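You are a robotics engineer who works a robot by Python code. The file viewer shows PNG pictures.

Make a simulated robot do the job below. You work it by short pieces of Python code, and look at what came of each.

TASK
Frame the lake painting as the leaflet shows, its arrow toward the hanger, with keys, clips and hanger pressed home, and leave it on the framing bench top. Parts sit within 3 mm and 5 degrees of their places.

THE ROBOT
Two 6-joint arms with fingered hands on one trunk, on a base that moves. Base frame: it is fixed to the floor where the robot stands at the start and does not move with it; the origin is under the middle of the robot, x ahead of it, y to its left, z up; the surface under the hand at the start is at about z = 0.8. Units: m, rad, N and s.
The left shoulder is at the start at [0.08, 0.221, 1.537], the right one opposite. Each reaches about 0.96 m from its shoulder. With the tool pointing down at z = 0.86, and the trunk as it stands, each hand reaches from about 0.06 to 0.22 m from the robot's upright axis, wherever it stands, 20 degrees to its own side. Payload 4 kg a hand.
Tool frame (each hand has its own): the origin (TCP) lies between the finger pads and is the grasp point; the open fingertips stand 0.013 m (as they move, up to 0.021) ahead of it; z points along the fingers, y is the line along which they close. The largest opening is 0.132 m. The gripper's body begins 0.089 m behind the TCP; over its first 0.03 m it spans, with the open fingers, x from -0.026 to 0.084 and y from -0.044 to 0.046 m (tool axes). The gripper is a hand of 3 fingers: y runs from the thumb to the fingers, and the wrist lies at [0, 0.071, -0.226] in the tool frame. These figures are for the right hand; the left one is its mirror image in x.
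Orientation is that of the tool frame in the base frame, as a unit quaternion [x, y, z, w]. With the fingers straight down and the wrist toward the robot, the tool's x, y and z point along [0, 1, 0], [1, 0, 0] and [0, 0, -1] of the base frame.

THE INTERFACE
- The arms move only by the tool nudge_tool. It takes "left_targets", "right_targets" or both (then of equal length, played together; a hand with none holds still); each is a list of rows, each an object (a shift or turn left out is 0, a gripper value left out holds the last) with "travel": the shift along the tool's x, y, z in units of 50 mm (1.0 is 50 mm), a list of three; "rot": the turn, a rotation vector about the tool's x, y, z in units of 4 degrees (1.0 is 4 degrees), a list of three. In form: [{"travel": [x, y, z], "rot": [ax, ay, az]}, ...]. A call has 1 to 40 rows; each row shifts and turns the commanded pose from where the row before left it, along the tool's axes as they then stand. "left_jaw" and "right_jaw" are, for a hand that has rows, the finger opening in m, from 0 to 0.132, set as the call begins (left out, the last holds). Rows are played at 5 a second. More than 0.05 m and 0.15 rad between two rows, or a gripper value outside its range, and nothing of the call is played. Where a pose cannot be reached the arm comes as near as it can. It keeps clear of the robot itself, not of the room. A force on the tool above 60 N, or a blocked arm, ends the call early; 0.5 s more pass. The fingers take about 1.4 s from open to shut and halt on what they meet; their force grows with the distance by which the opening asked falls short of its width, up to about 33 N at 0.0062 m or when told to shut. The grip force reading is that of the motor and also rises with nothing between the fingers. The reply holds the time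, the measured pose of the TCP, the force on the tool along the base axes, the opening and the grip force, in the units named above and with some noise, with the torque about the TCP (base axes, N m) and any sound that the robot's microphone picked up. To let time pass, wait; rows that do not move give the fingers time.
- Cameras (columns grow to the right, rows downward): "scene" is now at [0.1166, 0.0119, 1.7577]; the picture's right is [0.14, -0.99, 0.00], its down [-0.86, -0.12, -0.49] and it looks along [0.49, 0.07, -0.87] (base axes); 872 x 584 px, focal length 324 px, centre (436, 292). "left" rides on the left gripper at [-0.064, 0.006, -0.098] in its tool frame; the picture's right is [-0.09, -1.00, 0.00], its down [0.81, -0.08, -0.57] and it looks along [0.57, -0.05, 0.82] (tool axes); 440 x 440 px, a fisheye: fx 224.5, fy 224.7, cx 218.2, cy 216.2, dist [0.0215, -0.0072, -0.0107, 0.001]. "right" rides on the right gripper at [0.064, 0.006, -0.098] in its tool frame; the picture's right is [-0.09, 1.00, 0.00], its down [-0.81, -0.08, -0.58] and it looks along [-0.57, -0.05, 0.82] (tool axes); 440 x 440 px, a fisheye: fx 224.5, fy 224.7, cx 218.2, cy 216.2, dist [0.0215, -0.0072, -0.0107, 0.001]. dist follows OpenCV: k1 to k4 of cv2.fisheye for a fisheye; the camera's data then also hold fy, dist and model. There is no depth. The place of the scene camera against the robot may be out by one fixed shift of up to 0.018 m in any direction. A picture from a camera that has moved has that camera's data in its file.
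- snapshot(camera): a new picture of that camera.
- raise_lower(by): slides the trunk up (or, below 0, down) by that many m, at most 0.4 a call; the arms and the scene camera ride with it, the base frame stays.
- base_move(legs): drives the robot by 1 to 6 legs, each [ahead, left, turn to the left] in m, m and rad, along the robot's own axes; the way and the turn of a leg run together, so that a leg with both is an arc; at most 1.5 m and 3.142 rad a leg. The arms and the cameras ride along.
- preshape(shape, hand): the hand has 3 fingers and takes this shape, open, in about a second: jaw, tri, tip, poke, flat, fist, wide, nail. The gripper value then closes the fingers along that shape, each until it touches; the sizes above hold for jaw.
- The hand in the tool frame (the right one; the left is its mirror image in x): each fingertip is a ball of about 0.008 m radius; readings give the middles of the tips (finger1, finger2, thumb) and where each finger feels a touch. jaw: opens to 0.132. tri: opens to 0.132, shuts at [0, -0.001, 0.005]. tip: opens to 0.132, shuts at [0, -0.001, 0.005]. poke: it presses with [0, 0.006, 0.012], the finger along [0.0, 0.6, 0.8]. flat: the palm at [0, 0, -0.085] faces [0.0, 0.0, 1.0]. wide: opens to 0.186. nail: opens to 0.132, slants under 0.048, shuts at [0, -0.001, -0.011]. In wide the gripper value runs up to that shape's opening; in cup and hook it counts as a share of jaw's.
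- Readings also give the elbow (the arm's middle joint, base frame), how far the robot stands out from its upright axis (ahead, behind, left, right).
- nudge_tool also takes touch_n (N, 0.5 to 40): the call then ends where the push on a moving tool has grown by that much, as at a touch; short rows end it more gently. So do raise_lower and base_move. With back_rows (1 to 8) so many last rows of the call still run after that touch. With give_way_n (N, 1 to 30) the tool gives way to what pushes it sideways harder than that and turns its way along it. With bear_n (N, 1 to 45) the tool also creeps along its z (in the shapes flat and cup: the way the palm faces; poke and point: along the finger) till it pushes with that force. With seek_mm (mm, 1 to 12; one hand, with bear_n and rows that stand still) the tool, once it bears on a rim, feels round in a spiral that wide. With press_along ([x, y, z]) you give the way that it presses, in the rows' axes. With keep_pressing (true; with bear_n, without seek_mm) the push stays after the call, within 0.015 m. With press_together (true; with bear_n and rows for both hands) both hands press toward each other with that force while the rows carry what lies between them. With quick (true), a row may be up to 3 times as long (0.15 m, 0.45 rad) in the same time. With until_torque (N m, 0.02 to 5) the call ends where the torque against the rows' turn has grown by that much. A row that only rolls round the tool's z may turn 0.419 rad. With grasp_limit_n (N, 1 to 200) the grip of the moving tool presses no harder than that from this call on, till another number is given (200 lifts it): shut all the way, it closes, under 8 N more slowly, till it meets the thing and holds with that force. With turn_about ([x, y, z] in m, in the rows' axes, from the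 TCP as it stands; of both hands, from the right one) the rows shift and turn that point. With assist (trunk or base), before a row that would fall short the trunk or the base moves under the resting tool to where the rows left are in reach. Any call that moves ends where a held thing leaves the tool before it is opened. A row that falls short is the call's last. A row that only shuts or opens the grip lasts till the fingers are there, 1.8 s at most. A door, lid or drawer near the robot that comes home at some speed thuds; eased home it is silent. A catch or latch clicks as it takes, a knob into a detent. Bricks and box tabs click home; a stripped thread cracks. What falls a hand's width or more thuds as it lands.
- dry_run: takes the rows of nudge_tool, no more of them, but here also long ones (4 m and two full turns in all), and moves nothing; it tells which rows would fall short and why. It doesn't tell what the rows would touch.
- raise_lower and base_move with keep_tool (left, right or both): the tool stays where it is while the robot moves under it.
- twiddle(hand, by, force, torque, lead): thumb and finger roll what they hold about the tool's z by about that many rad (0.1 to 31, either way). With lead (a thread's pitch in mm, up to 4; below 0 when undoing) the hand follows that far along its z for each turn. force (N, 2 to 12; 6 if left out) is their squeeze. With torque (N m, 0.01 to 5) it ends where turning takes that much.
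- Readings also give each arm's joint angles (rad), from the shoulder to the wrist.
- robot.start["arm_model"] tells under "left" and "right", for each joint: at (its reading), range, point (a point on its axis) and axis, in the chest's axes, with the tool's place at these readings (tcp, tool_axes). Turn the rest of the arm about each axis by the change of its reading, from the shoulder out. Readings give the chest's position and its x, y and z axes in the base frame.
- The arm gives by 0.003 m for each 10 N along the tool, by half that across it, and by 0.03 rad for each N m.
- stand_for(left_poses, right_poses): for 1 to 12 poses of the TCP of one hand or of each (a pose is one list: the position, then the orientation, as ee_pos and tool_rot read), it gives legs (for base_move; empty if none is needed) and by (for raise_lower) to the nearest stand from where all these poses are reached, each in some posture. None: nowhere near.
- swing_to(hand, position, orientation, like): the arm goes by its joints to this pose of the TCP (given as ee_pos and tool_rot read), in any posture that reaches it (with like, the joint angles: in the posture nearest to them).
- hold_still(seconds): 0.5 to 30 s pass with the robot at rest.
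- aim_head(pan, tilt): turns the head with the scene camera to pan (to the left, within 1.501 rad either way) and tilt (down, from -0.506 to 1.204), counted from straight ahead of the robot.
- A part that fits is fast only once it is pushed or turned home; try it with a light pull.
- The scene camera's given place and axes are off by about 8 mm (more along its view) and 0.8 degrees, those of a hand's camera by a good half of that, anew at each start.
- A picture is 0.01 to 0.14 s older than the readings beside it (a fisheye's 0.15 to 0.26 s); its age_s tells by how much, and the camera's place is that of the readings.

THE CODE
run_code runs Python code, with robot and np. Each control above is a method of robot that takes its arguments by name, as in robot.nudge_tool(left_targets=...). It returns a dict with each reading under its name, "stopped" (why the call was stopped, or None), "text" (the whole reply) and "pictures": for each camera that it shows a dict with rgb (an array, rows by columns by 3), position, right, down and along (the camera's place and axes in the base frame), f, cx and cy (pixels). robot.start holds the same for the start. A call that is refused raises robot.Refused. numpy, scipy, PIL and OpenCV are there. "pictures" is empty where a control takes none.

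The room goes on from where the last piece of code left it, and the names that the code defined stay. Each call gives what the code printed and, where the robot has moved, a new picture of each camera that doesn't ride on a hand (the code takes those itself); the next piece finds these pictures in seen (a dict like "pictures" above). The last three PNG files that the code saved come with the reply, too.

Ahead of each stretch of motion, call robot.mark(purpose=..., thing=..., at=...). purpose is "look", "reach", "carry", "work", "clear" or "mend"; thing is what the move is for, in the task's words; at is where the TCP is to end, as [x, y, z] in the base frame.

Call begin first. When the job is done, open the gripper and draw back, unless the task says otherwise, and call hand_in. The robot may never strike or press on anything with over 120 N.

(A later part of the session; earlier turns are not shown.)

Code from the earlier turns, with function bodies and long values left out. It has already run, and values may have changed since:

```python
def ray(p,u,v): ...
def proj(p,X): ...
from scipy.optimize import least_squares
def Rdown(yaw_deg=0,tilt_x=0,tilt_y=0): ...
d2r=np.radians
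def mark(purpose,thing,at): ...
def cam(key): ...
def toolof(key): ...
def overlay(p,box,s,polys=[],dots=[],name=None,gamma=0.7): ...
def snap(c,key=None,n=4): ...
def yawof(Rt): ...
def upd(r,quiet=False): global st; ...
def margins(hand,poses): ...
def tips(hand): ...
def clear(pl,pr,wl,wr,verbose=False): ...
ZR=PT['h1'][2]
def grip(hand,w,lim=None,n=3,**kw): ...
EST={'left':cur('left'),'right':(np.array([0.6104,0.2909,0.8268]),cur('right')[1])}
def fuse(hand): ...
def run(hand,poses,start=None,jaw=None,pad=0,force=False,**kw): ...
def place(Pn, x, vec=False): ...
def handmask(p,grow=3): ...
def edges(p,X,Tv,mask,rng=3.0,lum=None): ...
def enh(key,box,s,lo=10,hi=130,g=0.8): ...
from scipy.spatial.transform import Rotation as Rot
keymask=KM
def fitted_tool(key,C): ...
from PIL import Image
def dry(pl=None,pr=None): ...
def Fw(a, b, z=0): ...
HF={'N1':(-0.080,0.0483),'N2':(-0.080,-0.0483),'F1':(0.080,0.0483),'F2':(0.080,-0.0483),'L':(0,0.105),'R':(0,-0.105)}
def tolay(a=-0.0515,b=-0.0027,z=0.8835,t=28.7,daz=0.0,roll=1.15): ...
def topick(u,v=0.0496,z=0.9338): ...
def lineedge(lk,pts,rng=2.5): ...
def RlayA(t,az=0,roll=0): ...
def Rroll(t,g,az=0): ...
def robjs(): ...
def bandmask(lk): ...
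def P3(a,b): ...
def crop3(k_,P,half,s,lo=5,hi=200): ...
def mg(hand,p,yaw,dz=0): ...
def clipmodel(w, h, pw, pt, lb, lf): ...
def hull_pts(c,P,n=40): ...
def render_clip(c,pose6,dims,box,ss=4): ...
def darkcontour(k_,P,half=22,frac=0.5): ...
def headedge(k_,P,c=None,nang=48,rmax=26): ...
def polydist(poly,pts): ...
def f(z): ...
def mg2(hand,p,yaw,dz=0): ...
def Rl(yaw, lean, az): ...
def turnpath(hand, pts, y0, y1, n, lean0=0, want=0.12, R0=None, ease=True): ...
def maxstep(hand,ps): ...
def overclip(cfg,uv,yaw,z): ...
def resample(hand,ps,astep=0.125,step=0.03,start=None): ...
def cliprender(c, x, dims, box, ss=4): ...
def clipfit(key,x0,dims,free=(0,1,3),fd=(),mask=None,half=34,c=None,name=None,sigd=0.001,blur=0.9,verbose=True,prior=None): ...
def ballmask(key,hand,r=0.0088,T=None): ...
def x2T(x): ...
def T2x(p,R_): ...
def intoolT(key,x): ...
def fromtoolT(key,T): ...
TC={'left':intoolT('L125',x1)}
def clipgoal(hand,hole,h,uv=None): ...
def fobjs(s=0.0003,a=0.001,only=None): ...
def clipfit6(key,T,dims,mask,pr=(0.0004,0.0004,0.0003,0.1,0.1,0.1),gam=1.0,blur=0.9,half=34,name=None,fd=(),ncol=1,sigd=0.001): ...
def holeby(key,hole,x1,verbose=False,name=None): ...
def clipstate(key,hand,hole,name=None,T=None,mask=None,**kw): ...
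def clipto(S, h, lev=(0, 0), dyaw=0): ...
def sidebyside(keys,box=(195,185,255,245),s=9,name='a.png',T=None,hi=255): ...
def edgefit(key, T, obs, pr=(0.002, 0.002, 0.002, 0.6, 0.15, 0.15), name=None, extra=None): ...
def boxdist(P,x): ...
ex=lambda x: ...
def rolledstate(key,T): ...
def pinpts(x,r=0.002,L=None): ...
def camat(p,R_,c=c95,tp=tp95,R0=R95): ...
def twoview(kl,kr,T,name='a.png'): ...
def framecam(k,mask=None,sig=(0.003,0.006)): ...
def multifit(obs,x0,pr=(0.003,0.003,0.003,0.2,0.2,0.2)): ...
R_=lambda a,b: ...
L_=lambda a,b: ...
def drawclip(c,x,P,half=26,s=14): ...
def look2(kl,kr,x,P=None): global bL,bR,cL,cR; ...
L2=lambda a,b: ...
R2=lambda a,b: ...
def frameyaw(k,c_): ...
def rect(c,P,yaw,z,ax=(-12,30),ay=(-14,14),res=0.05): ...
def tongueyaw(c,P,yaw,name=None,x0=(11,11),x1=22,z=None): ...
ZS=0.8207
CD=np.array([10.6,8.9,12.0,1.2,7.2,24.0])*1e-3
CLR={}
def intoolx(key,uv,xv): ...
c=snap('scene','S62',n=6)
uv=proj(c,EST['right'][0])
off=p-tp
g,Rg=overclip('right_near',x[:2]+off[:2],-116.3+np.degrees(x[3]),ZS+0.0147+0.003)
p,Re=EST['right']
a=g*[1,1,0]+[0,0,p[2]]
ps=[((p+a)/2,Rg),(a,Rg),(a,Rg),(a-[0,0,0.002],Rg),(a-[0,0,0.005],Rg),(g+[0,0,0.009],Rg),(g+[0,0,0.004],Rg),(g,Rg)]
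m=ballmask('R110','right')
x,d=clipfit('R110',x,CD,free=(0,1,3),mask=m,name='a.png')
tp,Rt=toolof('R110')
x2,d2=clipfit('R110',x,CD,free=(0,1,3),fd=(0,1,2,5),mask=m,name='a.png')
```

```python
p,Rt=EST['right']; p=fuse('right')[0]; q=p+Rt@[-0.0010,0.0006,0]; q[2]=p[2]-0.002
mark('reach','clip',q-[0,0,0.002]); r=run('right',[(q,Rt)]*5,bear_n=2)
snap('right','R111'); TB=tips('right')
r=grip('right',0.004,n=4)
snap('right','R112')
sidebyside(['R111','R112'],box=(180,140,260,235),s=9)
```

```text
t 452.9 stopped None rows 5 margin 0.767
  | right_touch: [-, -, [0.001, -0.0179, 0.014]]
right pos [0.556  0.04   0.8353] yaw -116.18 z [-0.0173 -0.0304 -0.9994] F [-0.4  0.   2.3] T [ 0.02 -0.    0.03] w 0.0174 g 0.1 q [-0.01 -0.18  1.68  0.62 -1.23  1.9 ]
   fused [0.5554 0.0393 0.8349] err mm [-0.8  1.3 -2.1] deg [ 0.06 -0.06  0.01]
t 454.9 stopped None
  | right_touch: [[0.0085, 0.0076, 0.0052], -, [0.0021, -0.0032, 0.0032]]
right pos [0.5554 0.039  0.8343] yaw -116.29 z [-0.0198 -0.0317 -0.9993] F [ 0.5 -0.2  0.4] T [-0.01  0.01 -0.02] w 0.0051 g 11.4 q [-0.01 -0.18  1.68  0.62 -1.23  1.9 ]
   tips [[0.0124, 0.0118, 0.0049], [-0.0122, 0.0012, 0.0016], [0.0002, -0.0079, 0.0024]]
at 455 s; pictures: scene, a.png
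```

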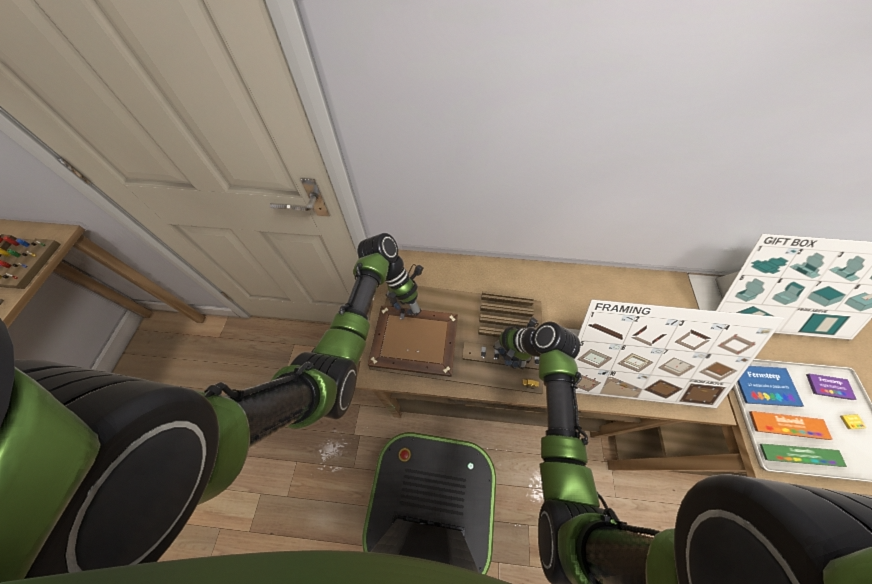

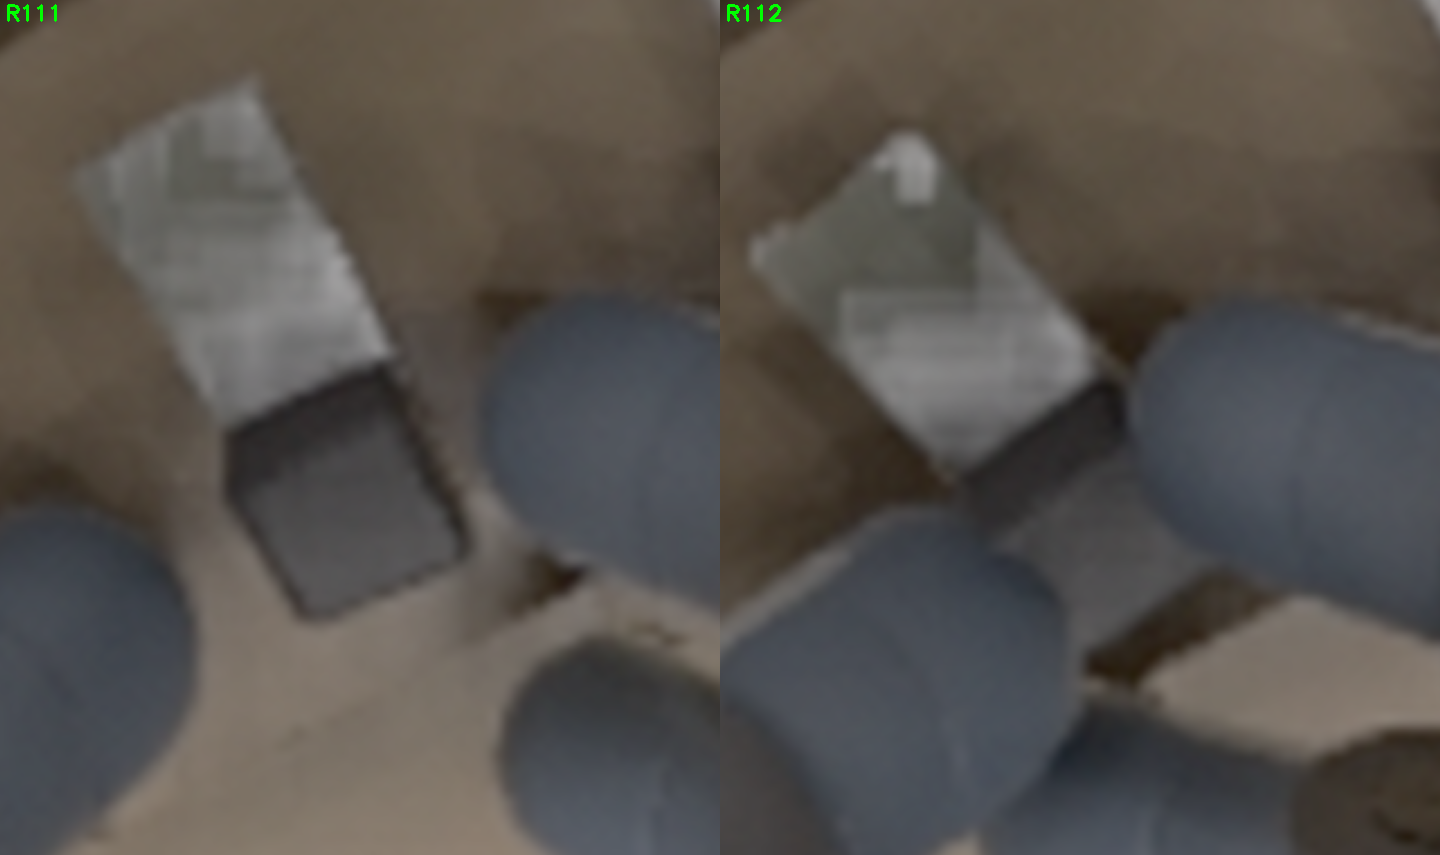

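```python
def clipsegs(dims,x,c):
    hd,pl=clipmodel(*dims); p,R_=x2T(x); cp=R_.T@(c['position']-p); w,h,pw,pt,lb,lf=dims; S=[]
    ht,hb,tp_,pb=hd[4:],hd[:4],pl[4:],pl[:4]
    mid=lambda a,b,vis:b if vis else a
    S.append(('tip',)+((pb[0],pb[1]) if cp[0]>lf else (tp_[0],tp_[1])))
    for i,j,s in((0,3,1),(1,2,-1)):
        E=pb if s*cp[1]>pw/2 else tp_; a=E[i].copy(); b=E[j].copy(); b[0]=w/2; S.append(('side',a,b))
    if cp[0]>w/2: S+=[('hfb',hb[0],hb[1]),('hft',ht[0],ht[1]),('hbt',ht[2],ht[3])]
    else: S+=[('hft',ht[0],ht[1]),('hbt',ht[2],ht[3])]
    S+=[('hs',ht[0],ht[3]),('hs',ht[1],ht[2])]
    return S
def clipedge(key,T,dims=None,mask=None,c=None,pr=(0.001,0.001,0.0005,0.1,0.1,0.3),rngs=(5,3,2,1.5,1.5),name=None,fd=(),x0=None,sigd=0.001,verbose=True):
    dims=np.array(CD if dims is None else dims); c=c or cam(key); p0,R0=x2T(fromtoolT(key,T) if x0 is None else x0); piv=np.array([0,0,0.0085]); pr=np.array(pr)
    mask=np.zeros((440,440),bool) if mask is None else mask
    def un(z):
        R_=R0@Rot.from_rotvec(z[3:6]).as_matrix(); d=dims.copy(); d[list(fd)]+=z[6:]; return T2x(p0+R0@(piv+z[:3])-R_@piv,R_),d
    def pts(d,x,S=None):
        S=clipsegs(d,x,c); P,Tv,K=[],[],[]
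        for k,a,b in S:
            n={'side':12,'tip':7}.get(k,6)
            for f_ in np.linspace(0.12,0.88,n): P.append(a+(b-a)*f_); Tv.append((b-a)/np.linalg.norm(b-a)); K.append(k)
        return np.array(P),np.array(Tv),np.array(K)
    z=np.zeros(6+len(fd))
    for rng in rngs:
        x,d=un(z); xv=x.copy(); P,Tv,K=pts(d,xv); q,nr,g,ok=edges(c,place(P,x),place(Tv,x,True),mask,rng)
        uv=proj(c,place(P,x)); ins=polydist(hull_pts(c,place(clipmodel(*d)[0],x)),uv)<0.8; ok&=~(ins&np.isin(K,('side','tip')))
        qi=np.clip(np.round(q).astype(int),0,439); ok&=~mask[qi[:,1],qi[:,0]]
        if rng>2.5: ok&=~((K=='hs')|((K=='hft')&(K=='hfb').any()))
        w=np.clip(g/20,0.4,1.2)/0.4*np.where((K=='hft')&(K=='hfb').any()|(K=='hs'),0.5,1)
        def f(z):
            x,d=un(z); P,_,_=pts(d,xv); r=(((proj(c,place(P,x))-q)*nr).sum(1)*w)[ok]; r=np.sign(r)*np.sqrt(2*1.2**2*np.log1p(0.5*(r/1.2)**2)+1e-18)
            return np.r_[r*0.6,z[:6]/pr,z[6:]/sigd]
        sol=least_squares(f,z,x_scale=np.r_[[1e-3]*3,[0.05]*3,[1e-3]*len(fd)],max_nfev=30); z=sol.x
    x,d=un(z); sd=np.sqrt(np.diag(np.linalg.inv(sol.jac.T@sol.jac))); Tn=intoolT(key,x)
    if verbose: print(key,'pos',x[:3].round(4),'ypr',np.degrees(x[3:]).round(1),'sd rpy',np.degrees(sd[3:6]).round(1),'head',((Tn[0]+Tn[1]@piv)*1e3).round(1),'tip',((Tn[0]+Tn[1]@[0,0,-0.009])*1e3).round(1),'n',ok.sum(),'cost %.1f'%sol.cost,(d*1e3).round(2) if len(fd) else '')
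    if name is not None:
        hd,pl=clipmodel(*d); uv=proj(c,place(np.array([[0.008,0,0.003]]),x))[0]; box=(uv[0]-36,uv[1]-36,uv[0]+36,uv[1]+36)
        im=overlay(c,box,10,polys=[proj(c,place(np.array([a,b]),x)) for k,a,b in clipsegs(d,x,c)],dots=[q[ok]],gamma=0.6)[:718,:718]
        if name: Image.fromarray(im).save(name)
        else: IMS.append(im)
    return Tn,x,d
IMS=[]
T111,x111,d=clipedge('R111',None,x0=np.array([0.5611,0.0345,ZS,d2r(-4),0,0]),mask=ballmask('R111','right',T=TB),pr=(0.002,0.002,1e-5,1e-4,1e-4,0.3),fd=(0,1,2,5),name='')
Tg=intoolT('R111',x111+[0,0,0,d2r(12),0,0])
T112,x112,_=clipedge('R112',Tg,dims=d,mask=ballmask('R112','right'),pr=(0.0015,0.0015,0.0008,0.15,0.15,0.3),rngs=(8,6,4,3,2,1.5,1.5),name='')
Image.fromarray(np.hstack(IMS)).save('a.png')
```

```text
R111 pos [0.5605 0.0355 0.8207] ypr [-5.2 -0.  -0. ] sd rpy [0.  0.  0.6] head [6.4 0.2 5.3] tip [ 6.4 -0.4 22.8] n 61 cost 6.9 [11.04  9.23 11.3   1.2   7.2  24.07]
R112 pos [0.5594 0.035  0.8211] ypr [ 4.9  6.2 -4.5] sd rpy [4.1 2.5 1.1] head [5.3 2.  4.5] tip [ 5.5 -0.9 21.7] n 43 cost 8.2
at 455 s; pictures: a.png
```

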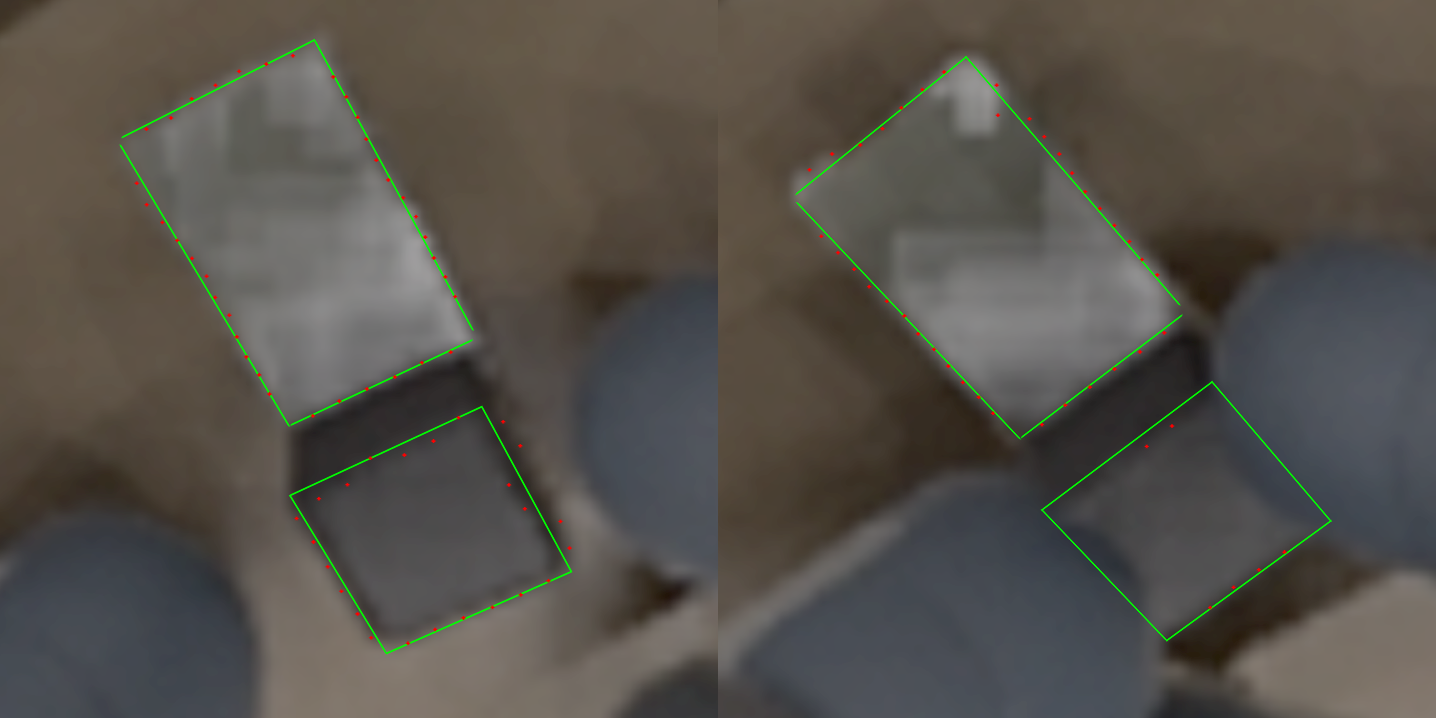

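```python
CD=np.array([11.0,9.1,11.5,1.2,7.2,24.05])*1e-3; hd,pl=clipmodel(*CD); tp_=pl[4:]; ht=hd[4:]; pb=pl[:4]; hb=hd[:4]
EST['right']=fuse('right'); p,Rt=EST['right']
mark('carry','clip',p+[0,0,0.022])
r=run('right',[(p+[0,0,h],Rt) for h in (0.003,0.008,0.015,0.022)],pad=3); print(tips('right'))
snap('right','R113'); IMS=[]
T113,x113,_=clipedge('R113',T112,mask=ballmask('R113','right'),pr=(0.0015,0.0015,0.0008,0.15,0.15,0.3),rngs=(8,6,4,3,2,1.5,1.5),name='b.png')
sidebyside(['R112','R113'],box=(180,140,260,235),s=9,T=T112)
```

```text
t 456.9 stopped None rows 7 margin 0.723
  | right_touch: [[0.0091, 0.0047, 0.0057], -, [0.0029, -0.005, 0.006]]
right pos [0.5548 0.0379 0.8564] yaw -116.29 z [-0.0198 -0.0317 -0.9993] F [-0.4 -0.4 -1.2] T [-0.   -0.01 -0.04] w 0.004 g 4.2 q [-0.01 -0.18  1.75  0.61 -1.29  1.94]
   fused [0.5556 0.0376 0.8554] err mm [ 0.3 -1.1 -0.7] deg [-0.02  0.06 -0.02]
[[ 0.0116  0.0112  0.0053]
 [-0.0125  0.0045  0.0037]
 [ 0.0002 -0.0123  0.0039]]
R113 pos [0.5623 0.0339 0.8423] ypr [ 1.3 -0.9 -4.1] sd rpy [3.4 2.8 1.1] head [6.4 0.4 3.7] tip [ 7.6 -0.5 21.1] n 44 cost 7.2
at 457 s; pictures: scene, b.png, a.png
```

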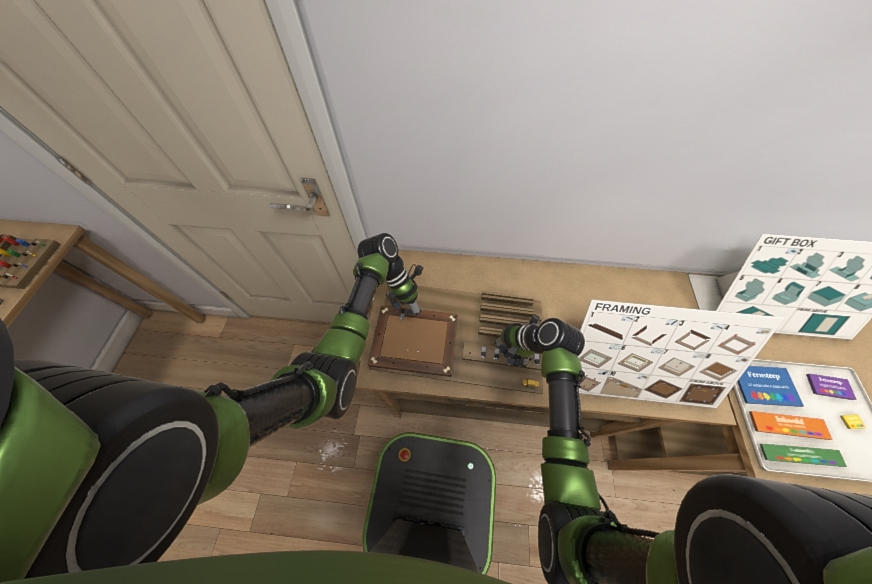

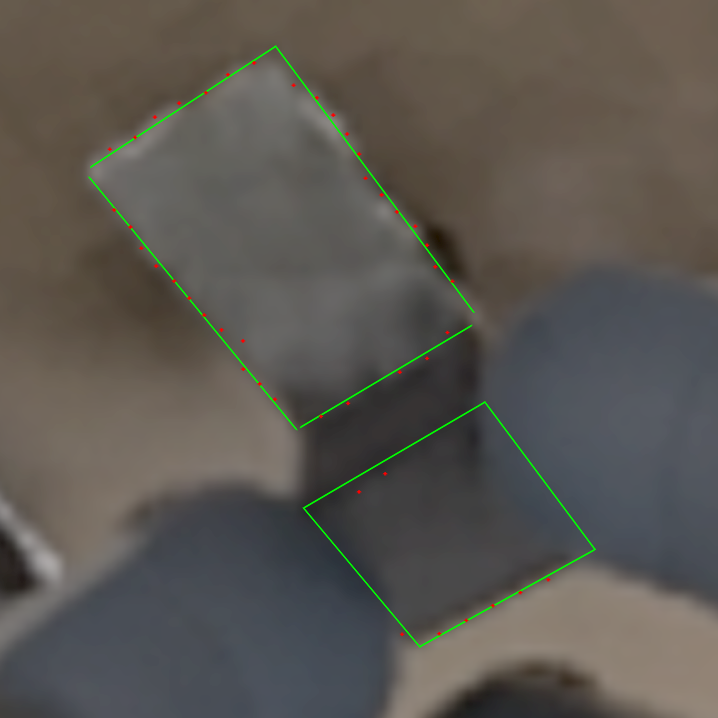

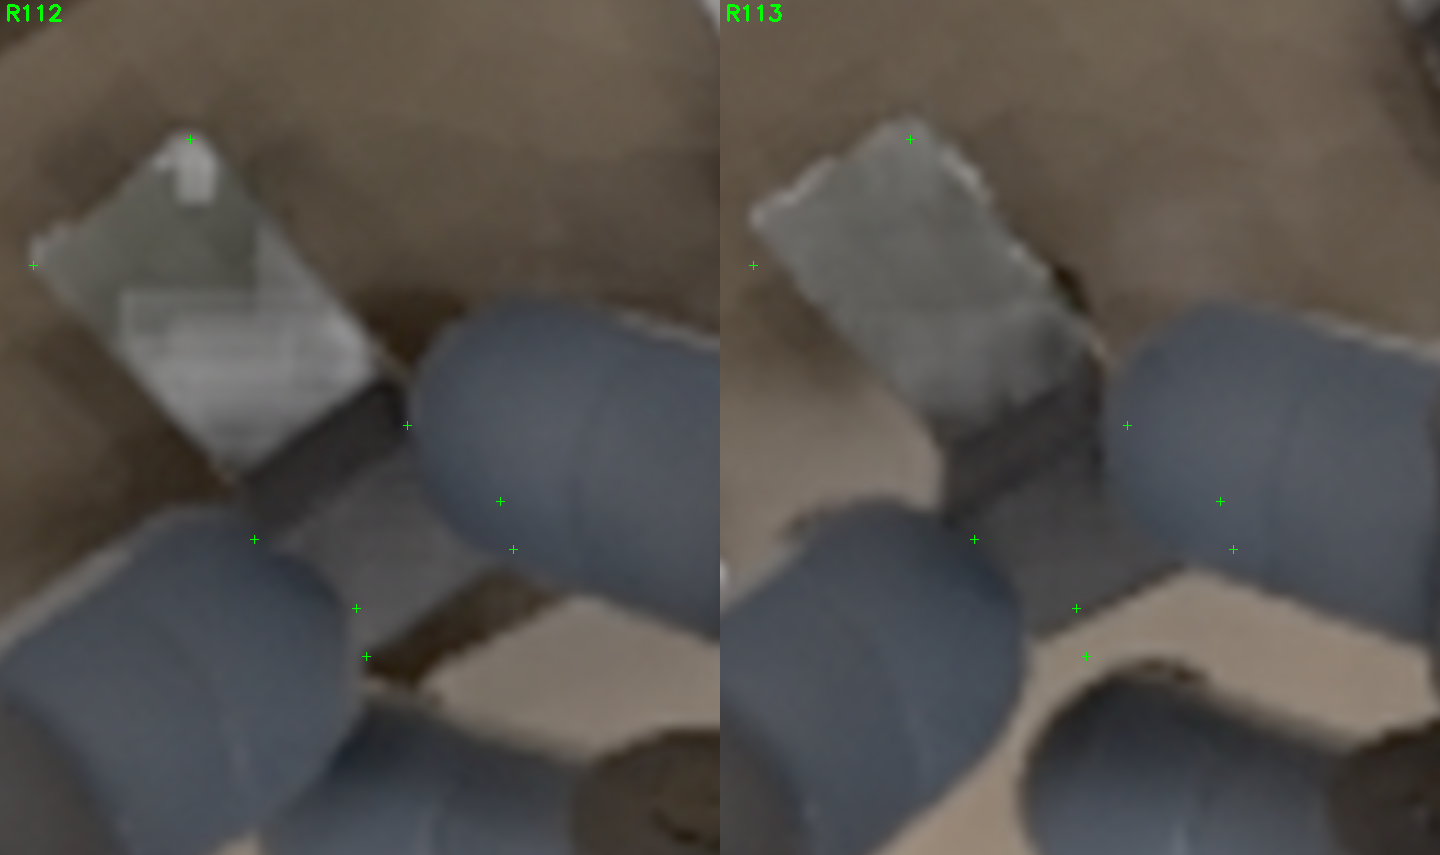

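```python
TC['right']=T113
g,Rg=clipgoal('right','R',0.016); print(g,yawof(Rg),Rg[:,2])
p,Rt=EST['right']
ps=turnpath('right',[p,p+[0.002,0.008,0.010],(0.57,0.13,0.872),g+[-0.002,-0.012,0.008],g],yawof(Rt),yawof(Rg),16)
ps[-1]=(g,Rg); ps=resample('right',ps,0.135); print(len(ps),margins('right',ps),maxstep('right',ps)); print(dry(None,ps)); clear([EST['left']]*len(ps),ps,0.02,0.005,verbose=True)
print(proj(cam('L152'),Fw(*HF['R'],ZR)))
```

```text
[0.5778 0.2044 0.8525] -26.12235687705839 [ 0.018  -0.0907 -0.9957]
lean [0. 0. 0. 0. 0. 0. 0. 0. 0. 0. 0. 0. 0. 0. 0. 0. 0.]
12 (0.1, 0.11) (0.133, np.float64(0.016))
every row is in reach
[0.659 0.356 0.858] [0.558 0.048 0.866] [0.2   0.158 0.008 0.063 0.844 0.853]
[0.659 0.356 0.858] [0.56  0.06  0.868] [0.188 0.158 0.011 0.064 0.844 0.855]
[0.659 0.356 0.858] [0.562 0.074 0.87 ] [0.175 0.158 0.012 0.067 0.844 0.857]
[0.659 0.356 0.858] [0.565 0.09  0.871] [0.162 0.158 0.013 0.074 0.844 0.858]
[0.659 0.356 0.858] [0.567 0.106 0.872] [0.15  0.158 0.014 0.084 0.844 0.858]
[0.659 0.356 0.858] [0.569 0.122 0.872] [0.14  0.158 0.014 0.097 0.844 0.859]
[0.659 0.356 0.858] [0.571 0.136 0.872] [0.122 0.158 0.008 0.111 0.844 0.858]
[0.659 0.356 0.858] [0.572 0.151 0.87 ] [0.099 0.158 0.003 0.128 0.844 0.857]
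[0.659 0.356 0.858] [0.573 0.166 0.868] [ 0.078  0.158 -0.002  0.146  0.844  0.854]
[0.659 0.356 0.858] [0.575 0.181 0.864] [0.059 0.158 0.01  0.165 0.844 0.851]
[0.659 0.356 0.858] [0.576 0.194 0.859] [0.043 0.158 0.014 0.184 0.844 0.846]
[0.659 0.356 0.858] [0.578 0.204 0.852] [0.026 0.158 0.027 0.216 0.844 0.839]
clear: arms 0.026 sheetsL 0.158 sheetsR -0.002 leaflet 0.063 lowL 0.844 lowR 0.839
[420.1837 197.2236]
at 457 s; pictures: scene
```

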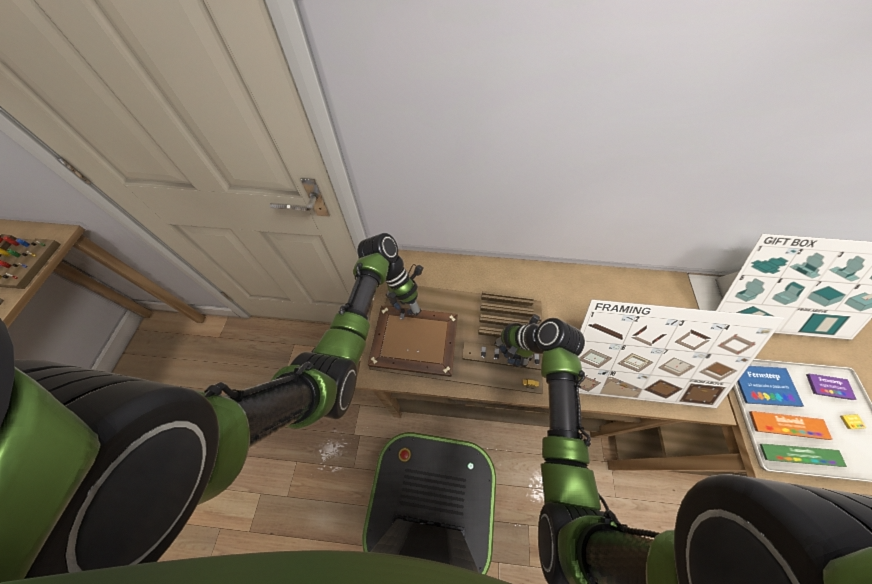

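```python
Rg=Rot.from_matrix([Rg,Rdown(-26.1,-2)]).mean().as_matrix(); pc,Rc=TC['right']; HW=Fw(*HF['R'],ZR)
g=HW+[0,0,0.007]-Rg@(pc+Rc@[0,0,-0.009])
ps=turnpath('right',[p,p+[0.002,0.008,0.010],(0.57,0.13,0.872),g+[-0.002,-0.012,0.008],g],yawof(Rt),yawof(Rg),16)
ps[-1]=(g,Rg); ps=resample('right',ps,0.135)
mark('carry','clip',g); run('right',ps,pad=3); print(tips('right'))
snap('right','R114',n=6); snap('left','L154',n=8)
Image.fromarray(enh('R114',(0,0,440,440),2.4,0,220,0.8)).save('a.png')
uv=proj(cam('L154'),HW+[0,0,0.008]); Image.fromarray(enh('L154',(uv[0]-60,uv[1]-40,min(440,uv[0]+30),uv[1]+40),12,0,220,0.7)).save('b.png')
```

```text
lean [0. 0. 0. 0. 0. 0. 0. 0. 0. 0. 0. 0. 0. 0. 0. 0. 0.]
t 460.5 stopped None rows 15 margin 0.105
  | right_touch: [[0.009, 0.0053, 0.0062], -, [0.0035, -0.0051, 0.0061]]
right pos [0.579  0.2049 0.8517] yaw -26.19 z [ 0.0277 -0.0509 -0.9983] F [-0.3 -0.4  0.3] T [ 0.03  0.03 -0.02] w 0.0046 g 1.3 q [-0.46  0.24  1.26  0.51 -1.9   0.99]
   fused [0.5783 0.2037 0.8515] err mm [ 0.6  0.2 -0.7] deg [ 0.06 -0.17  0.04]
[[ 0.0116  0.0112  0.0056]
 [-0.0127  0.0075  0.0047]
 [ 0.0002 -0.0123  0.0039]]
at 461 s; pictures: scene, a.png, b.png
```

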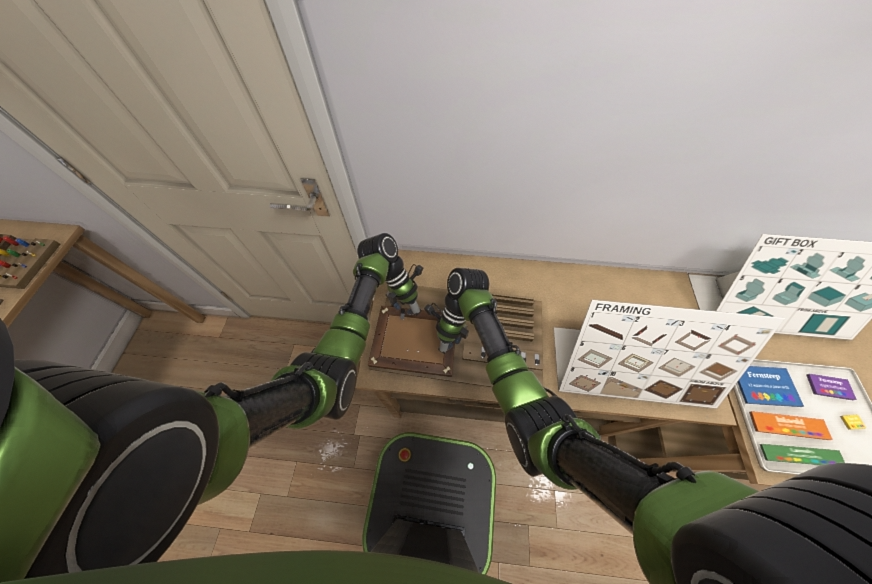

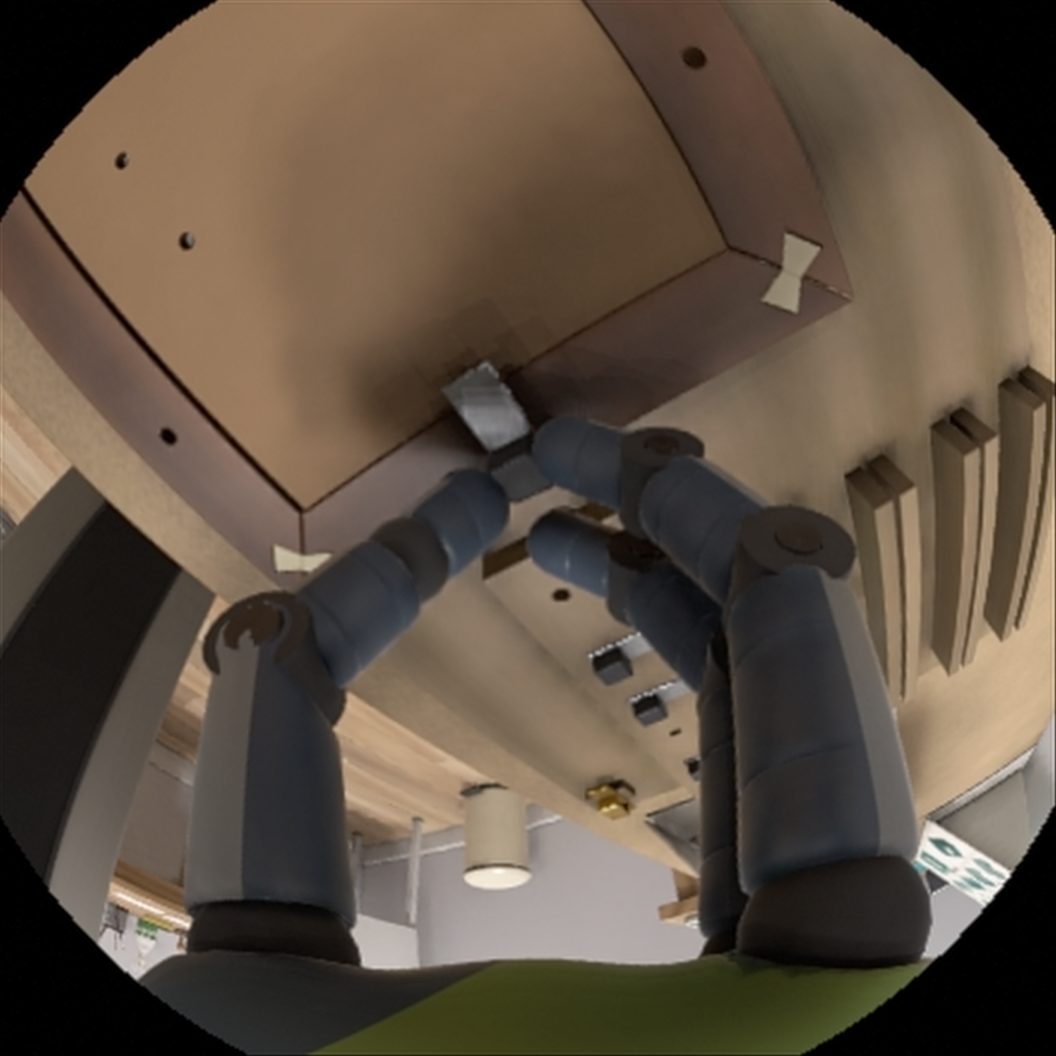

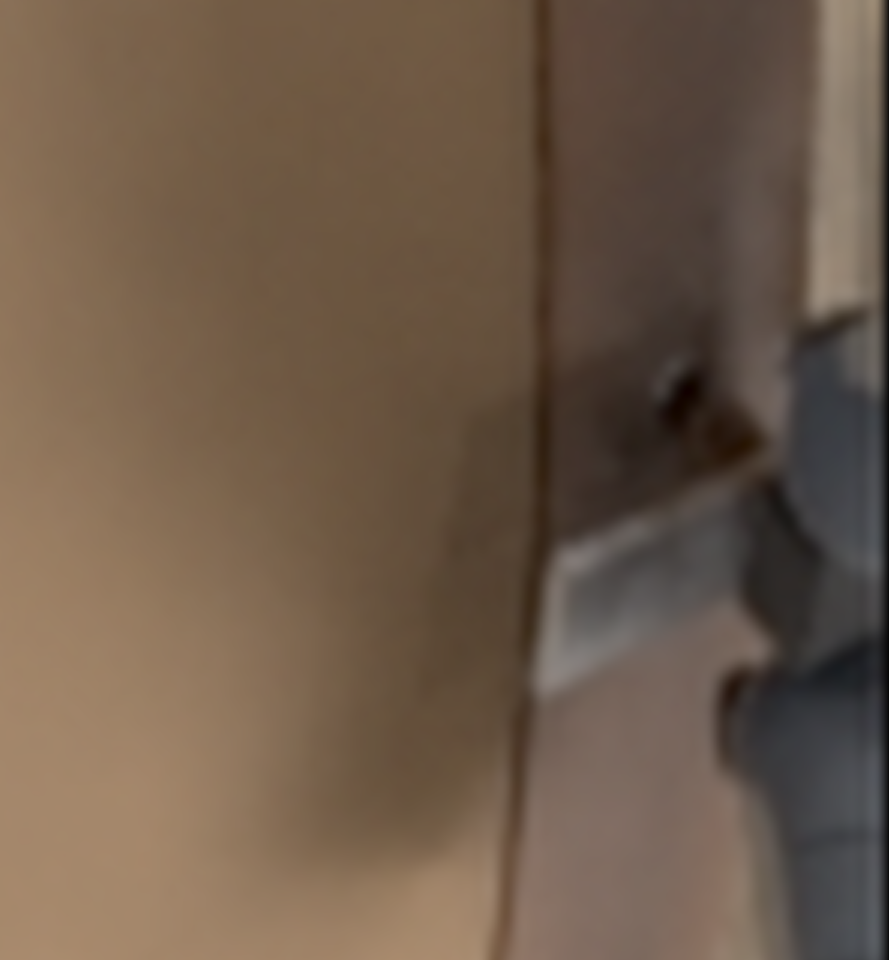

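```python
mark('carry','clip',EST['right'][0]); grip('right',0.0,lim=4.5,n=3)
snap('right','R115',n=6); snap('left','L155',n=10); Y,X=np.mgrid[:440,:440]
def clipmask(k,x,r=26): return keymask(k,place(np.array([[0.010,0,0]]),x)[0],r)
xg=fromtoolT('R115',T113); cR=framecam('R115',clipmask('R115',xg),sig=(0.003,0.004)); cL=framecam('L155',handmask(cam('L155'))|((X>395)&(Y>185)),sig=(0.003,0.004))
print('cam d',((cR['position']-cam('R115')['position'])*1e3).round(1),((cL['position']-cam('L155')['position'])*1e3).round(1))
T115,x115,_=clipedge('R115',T113,mask=ballmask('R115','right'),pr=(0.001,0.001,0.0006,0.1,0.1,0.2),rngs=(6,4,3,2,1.5,1.5),name='b.png')
tpf,Rtf=fitted_tool('R115',{'R115':cR}); xf=T2x(tpf+Rtf@T115[0],Rtf@T115[1]); print('origin',((xf[:3]-HW)*1e3).round(1),'tip',((place(np.array([[0,0,-0.009]]),xf)[0]-HW)*1e3).round(1),np.degrees(xf[3:]).round(1))
circ=np.array([HW+0.0023*np.array([np.cos(a),np.sin(a),0]) for a in np.arange(16)*np.pi/8])
im,bL=drawclip(cL,xf,HW+[0,0.008,0.008],half=20,s=20); Image.fromarray(im).save('a.png'); print(bL)
```

```text
t 461.3 stopped None
  | right_touch: [[0.009, 0.006, 0.0062], -, [0.0033, -0.005, 0.0056]]
right pos [0.5789 0.2048 0.8518] yaw -26.18 z [ 0.0287 -0.0527 -0.9982] F [ 0.3 -0.2 -0.6] T [ 0.02 -0.    0.  ] w 0.0038 g 4.6 q [-0.46  0.24  1.26  0.51 -1.9   0.99]
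   tips [[0.0116, 0.0112, 0.0056], [-0.0122, 0.0073, 0.0041], [0.0001, -0.0114, 0.0037]]
cam d [ 0.1  0.9 -1.7] [-2.3  1.  -1.9]
R115 pos [0.5807 0.2084 0.8385] ypr [89.2 -2.1 -3.6] sd rpy [2.6 1.8 1. ] head [ 6.2 -0.1  4.1] tip [ 8.1 -0.8 21.5] n 47 cost 7.0 
origin [-0.5 -0.1 13. ] tip [-0.2  0.4  4. ] [89.1 -1.9 -3.6]
[401.3723 183.2034]
at 461 s; pictures: scene, b.png, a.png
```

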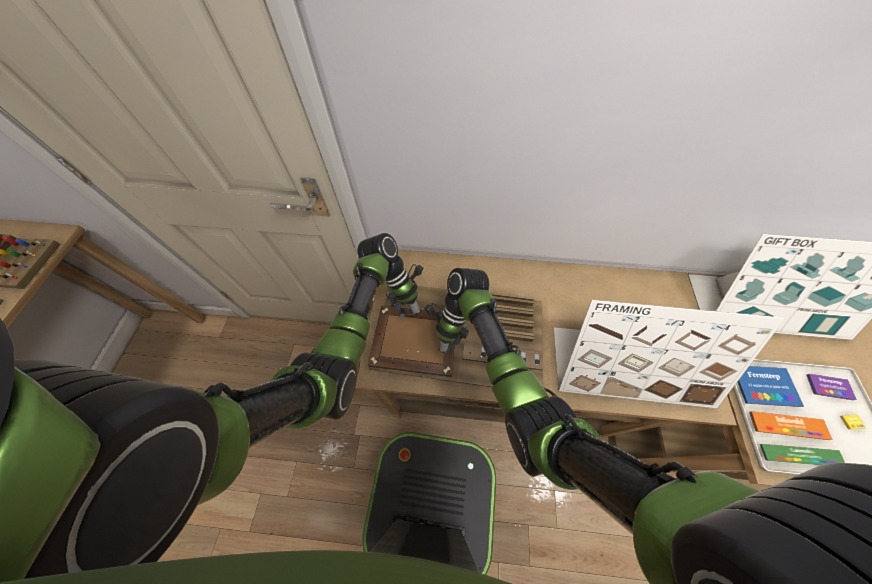

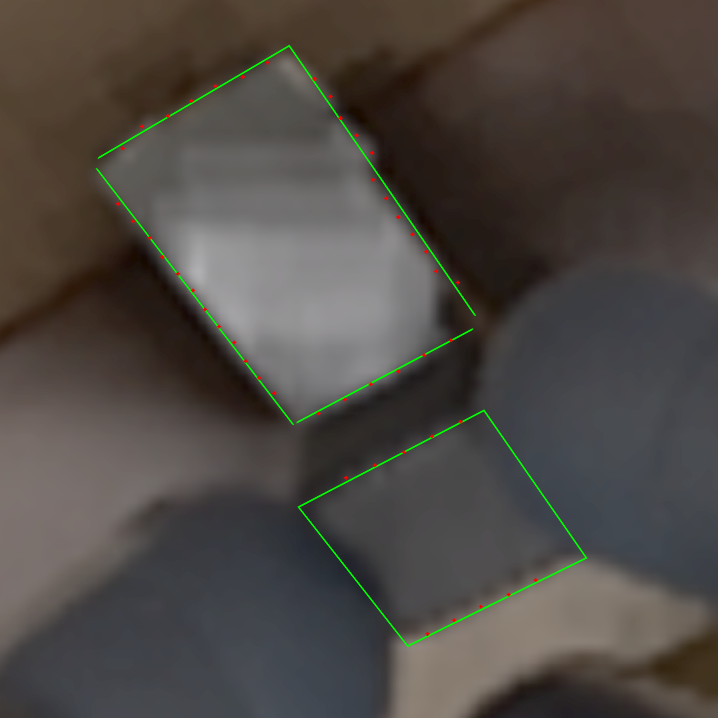

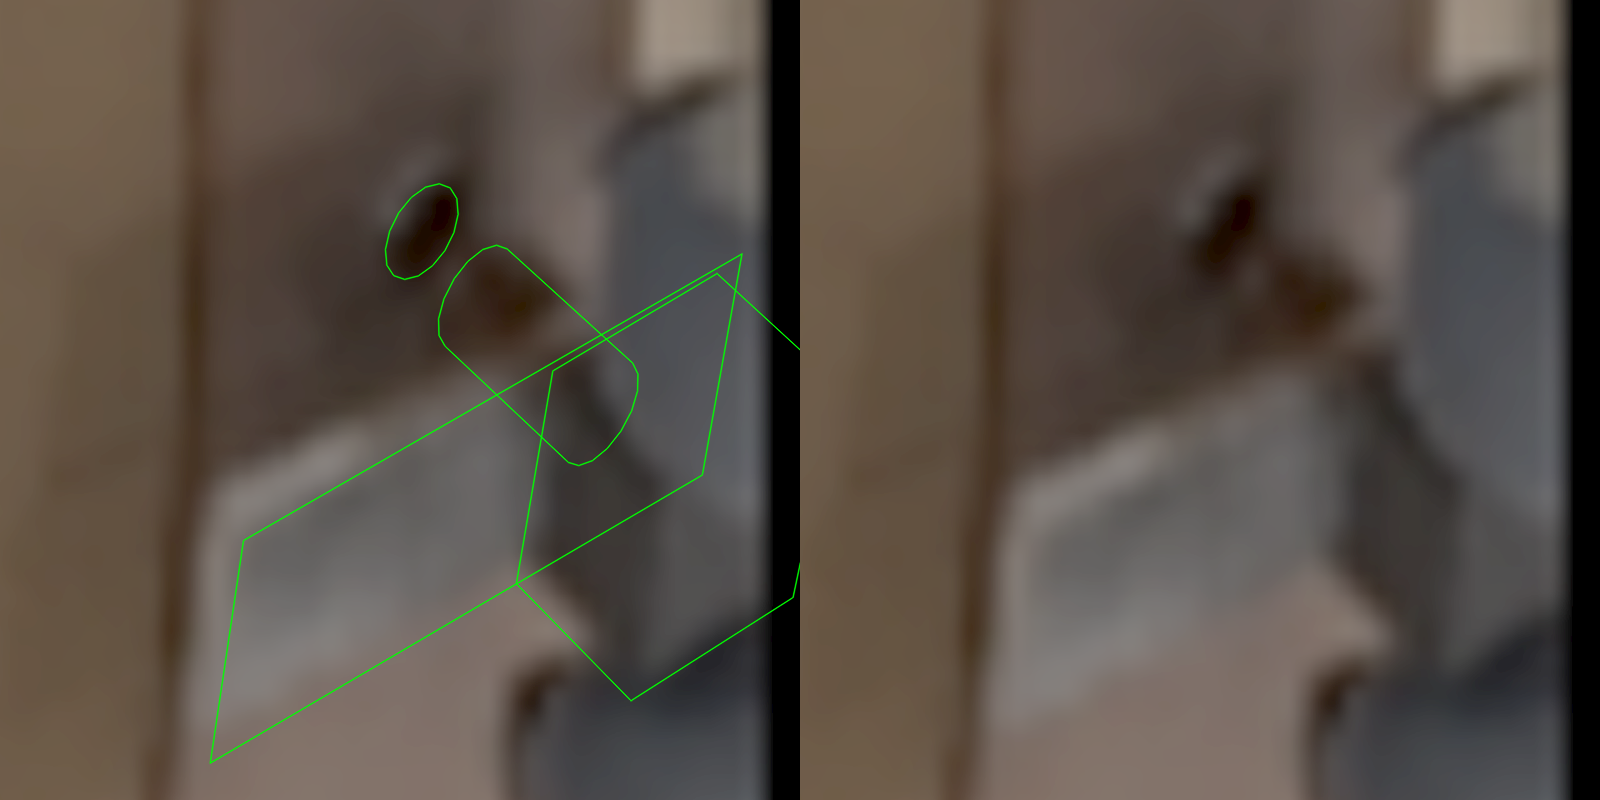

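```python
p,Rt=EST['right']; q=p+[0.0001,-0.0001,0]
ps=[(q-[0,0,h*1e-3],Rt) for h in (1.8,3.2,4.3,5.4,6.5,7.5,8.5)]
mark('carry','clip',ps[-1][0]); r=run('right',ps,pad=3,touch_n=3.5); print(tips('right'))
def stateR(kr,kl,T,hole,draw=True):
    global cR,cL,bL
    snap('right',kr,n=5); xg=fromtoolT(kr,T); cR=framecam(kr,clipmask(kr,xg),sig=(0.003,0.004))
    Tn,x,_=clipedge(kr,T,mask=ballmask(kr,'right'),pr=(0.001,0.001,0.0006,0.1,0.1,0.2),rngs=(6,4,3,2,1.5,1.5),name='b.png')
    tpf,Rtf=fitted_tool(kr,{kr:cR}); xf=T2x(tpf+Rtf@Tn[0],Rtf@Tn[1]); print('cam d',((cR['position']-cam(kr)['position'])*1e3).round(1),'origin',((xf[:3]-HW)*1e3).round(1),'tip',((place(np.array([[0,0,-0.009]]),xf)[0]-HW)*1e3).round(1),np.degrees(xf[3:]).round(1))
    if kl:
        snap('left',kl,n=8); cL=framecam(kl,handmask(cam(kl))|((X>395)&(Y>175)),sig=(0.003,0.004))
        im,bL=drawclip(cL,xf,HW+[0,0.008,0.006],half=20,s=20); Image.fromarray(im).save('a.png')
    return Tn,xf
T116,xf=stateR('R116','L156',T115,'R')
```

```text
t 463.5 stopped None rows 10 margin 0.111
  | right_touch: [[0.0091, 0.0064, 0.0056], -, [0.003, -0.005, 0.0062]]
right pos [0.5783 0.2049 0.8438] yaw -26.18 z [ 0.0287 -0.0527 -0.9982] F [ 0.   0.  -0.1] T [-0.02  0.03 -0.03] w 0.0037 g 4.6 q [-0.46  0.24  1.23  0.51 -1.88  0.98]
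   fused [0.5782 0.2039 0.8435] err mm [-0.1  0.3  0.2] deg [ 0.02 -0.06 -0.07]
[[ 0.0116  0.0112  0.0056]
 [-0.0122  0.0073  0.0041]
 [ 0.0001 -0.0114  0.0037]]
R116 pos [0.5813 0.2086 0.83  ] ypr [91.1 -4.5 -1.1] sd rpy [2.3 2.  1. ] head [ 6.3 -0.3  4.5] tip [ 7.8 -0.1 21.9] n 48 cost 5.1 
cam d [-0.8  0.9 -1.9] origin [-0.7 -0.1  4.3] tip [-0.1  0.1 -4.6] [91.1 -4.4 -1.1]
at 464 s; pictures: scene, b.png, a.png
```

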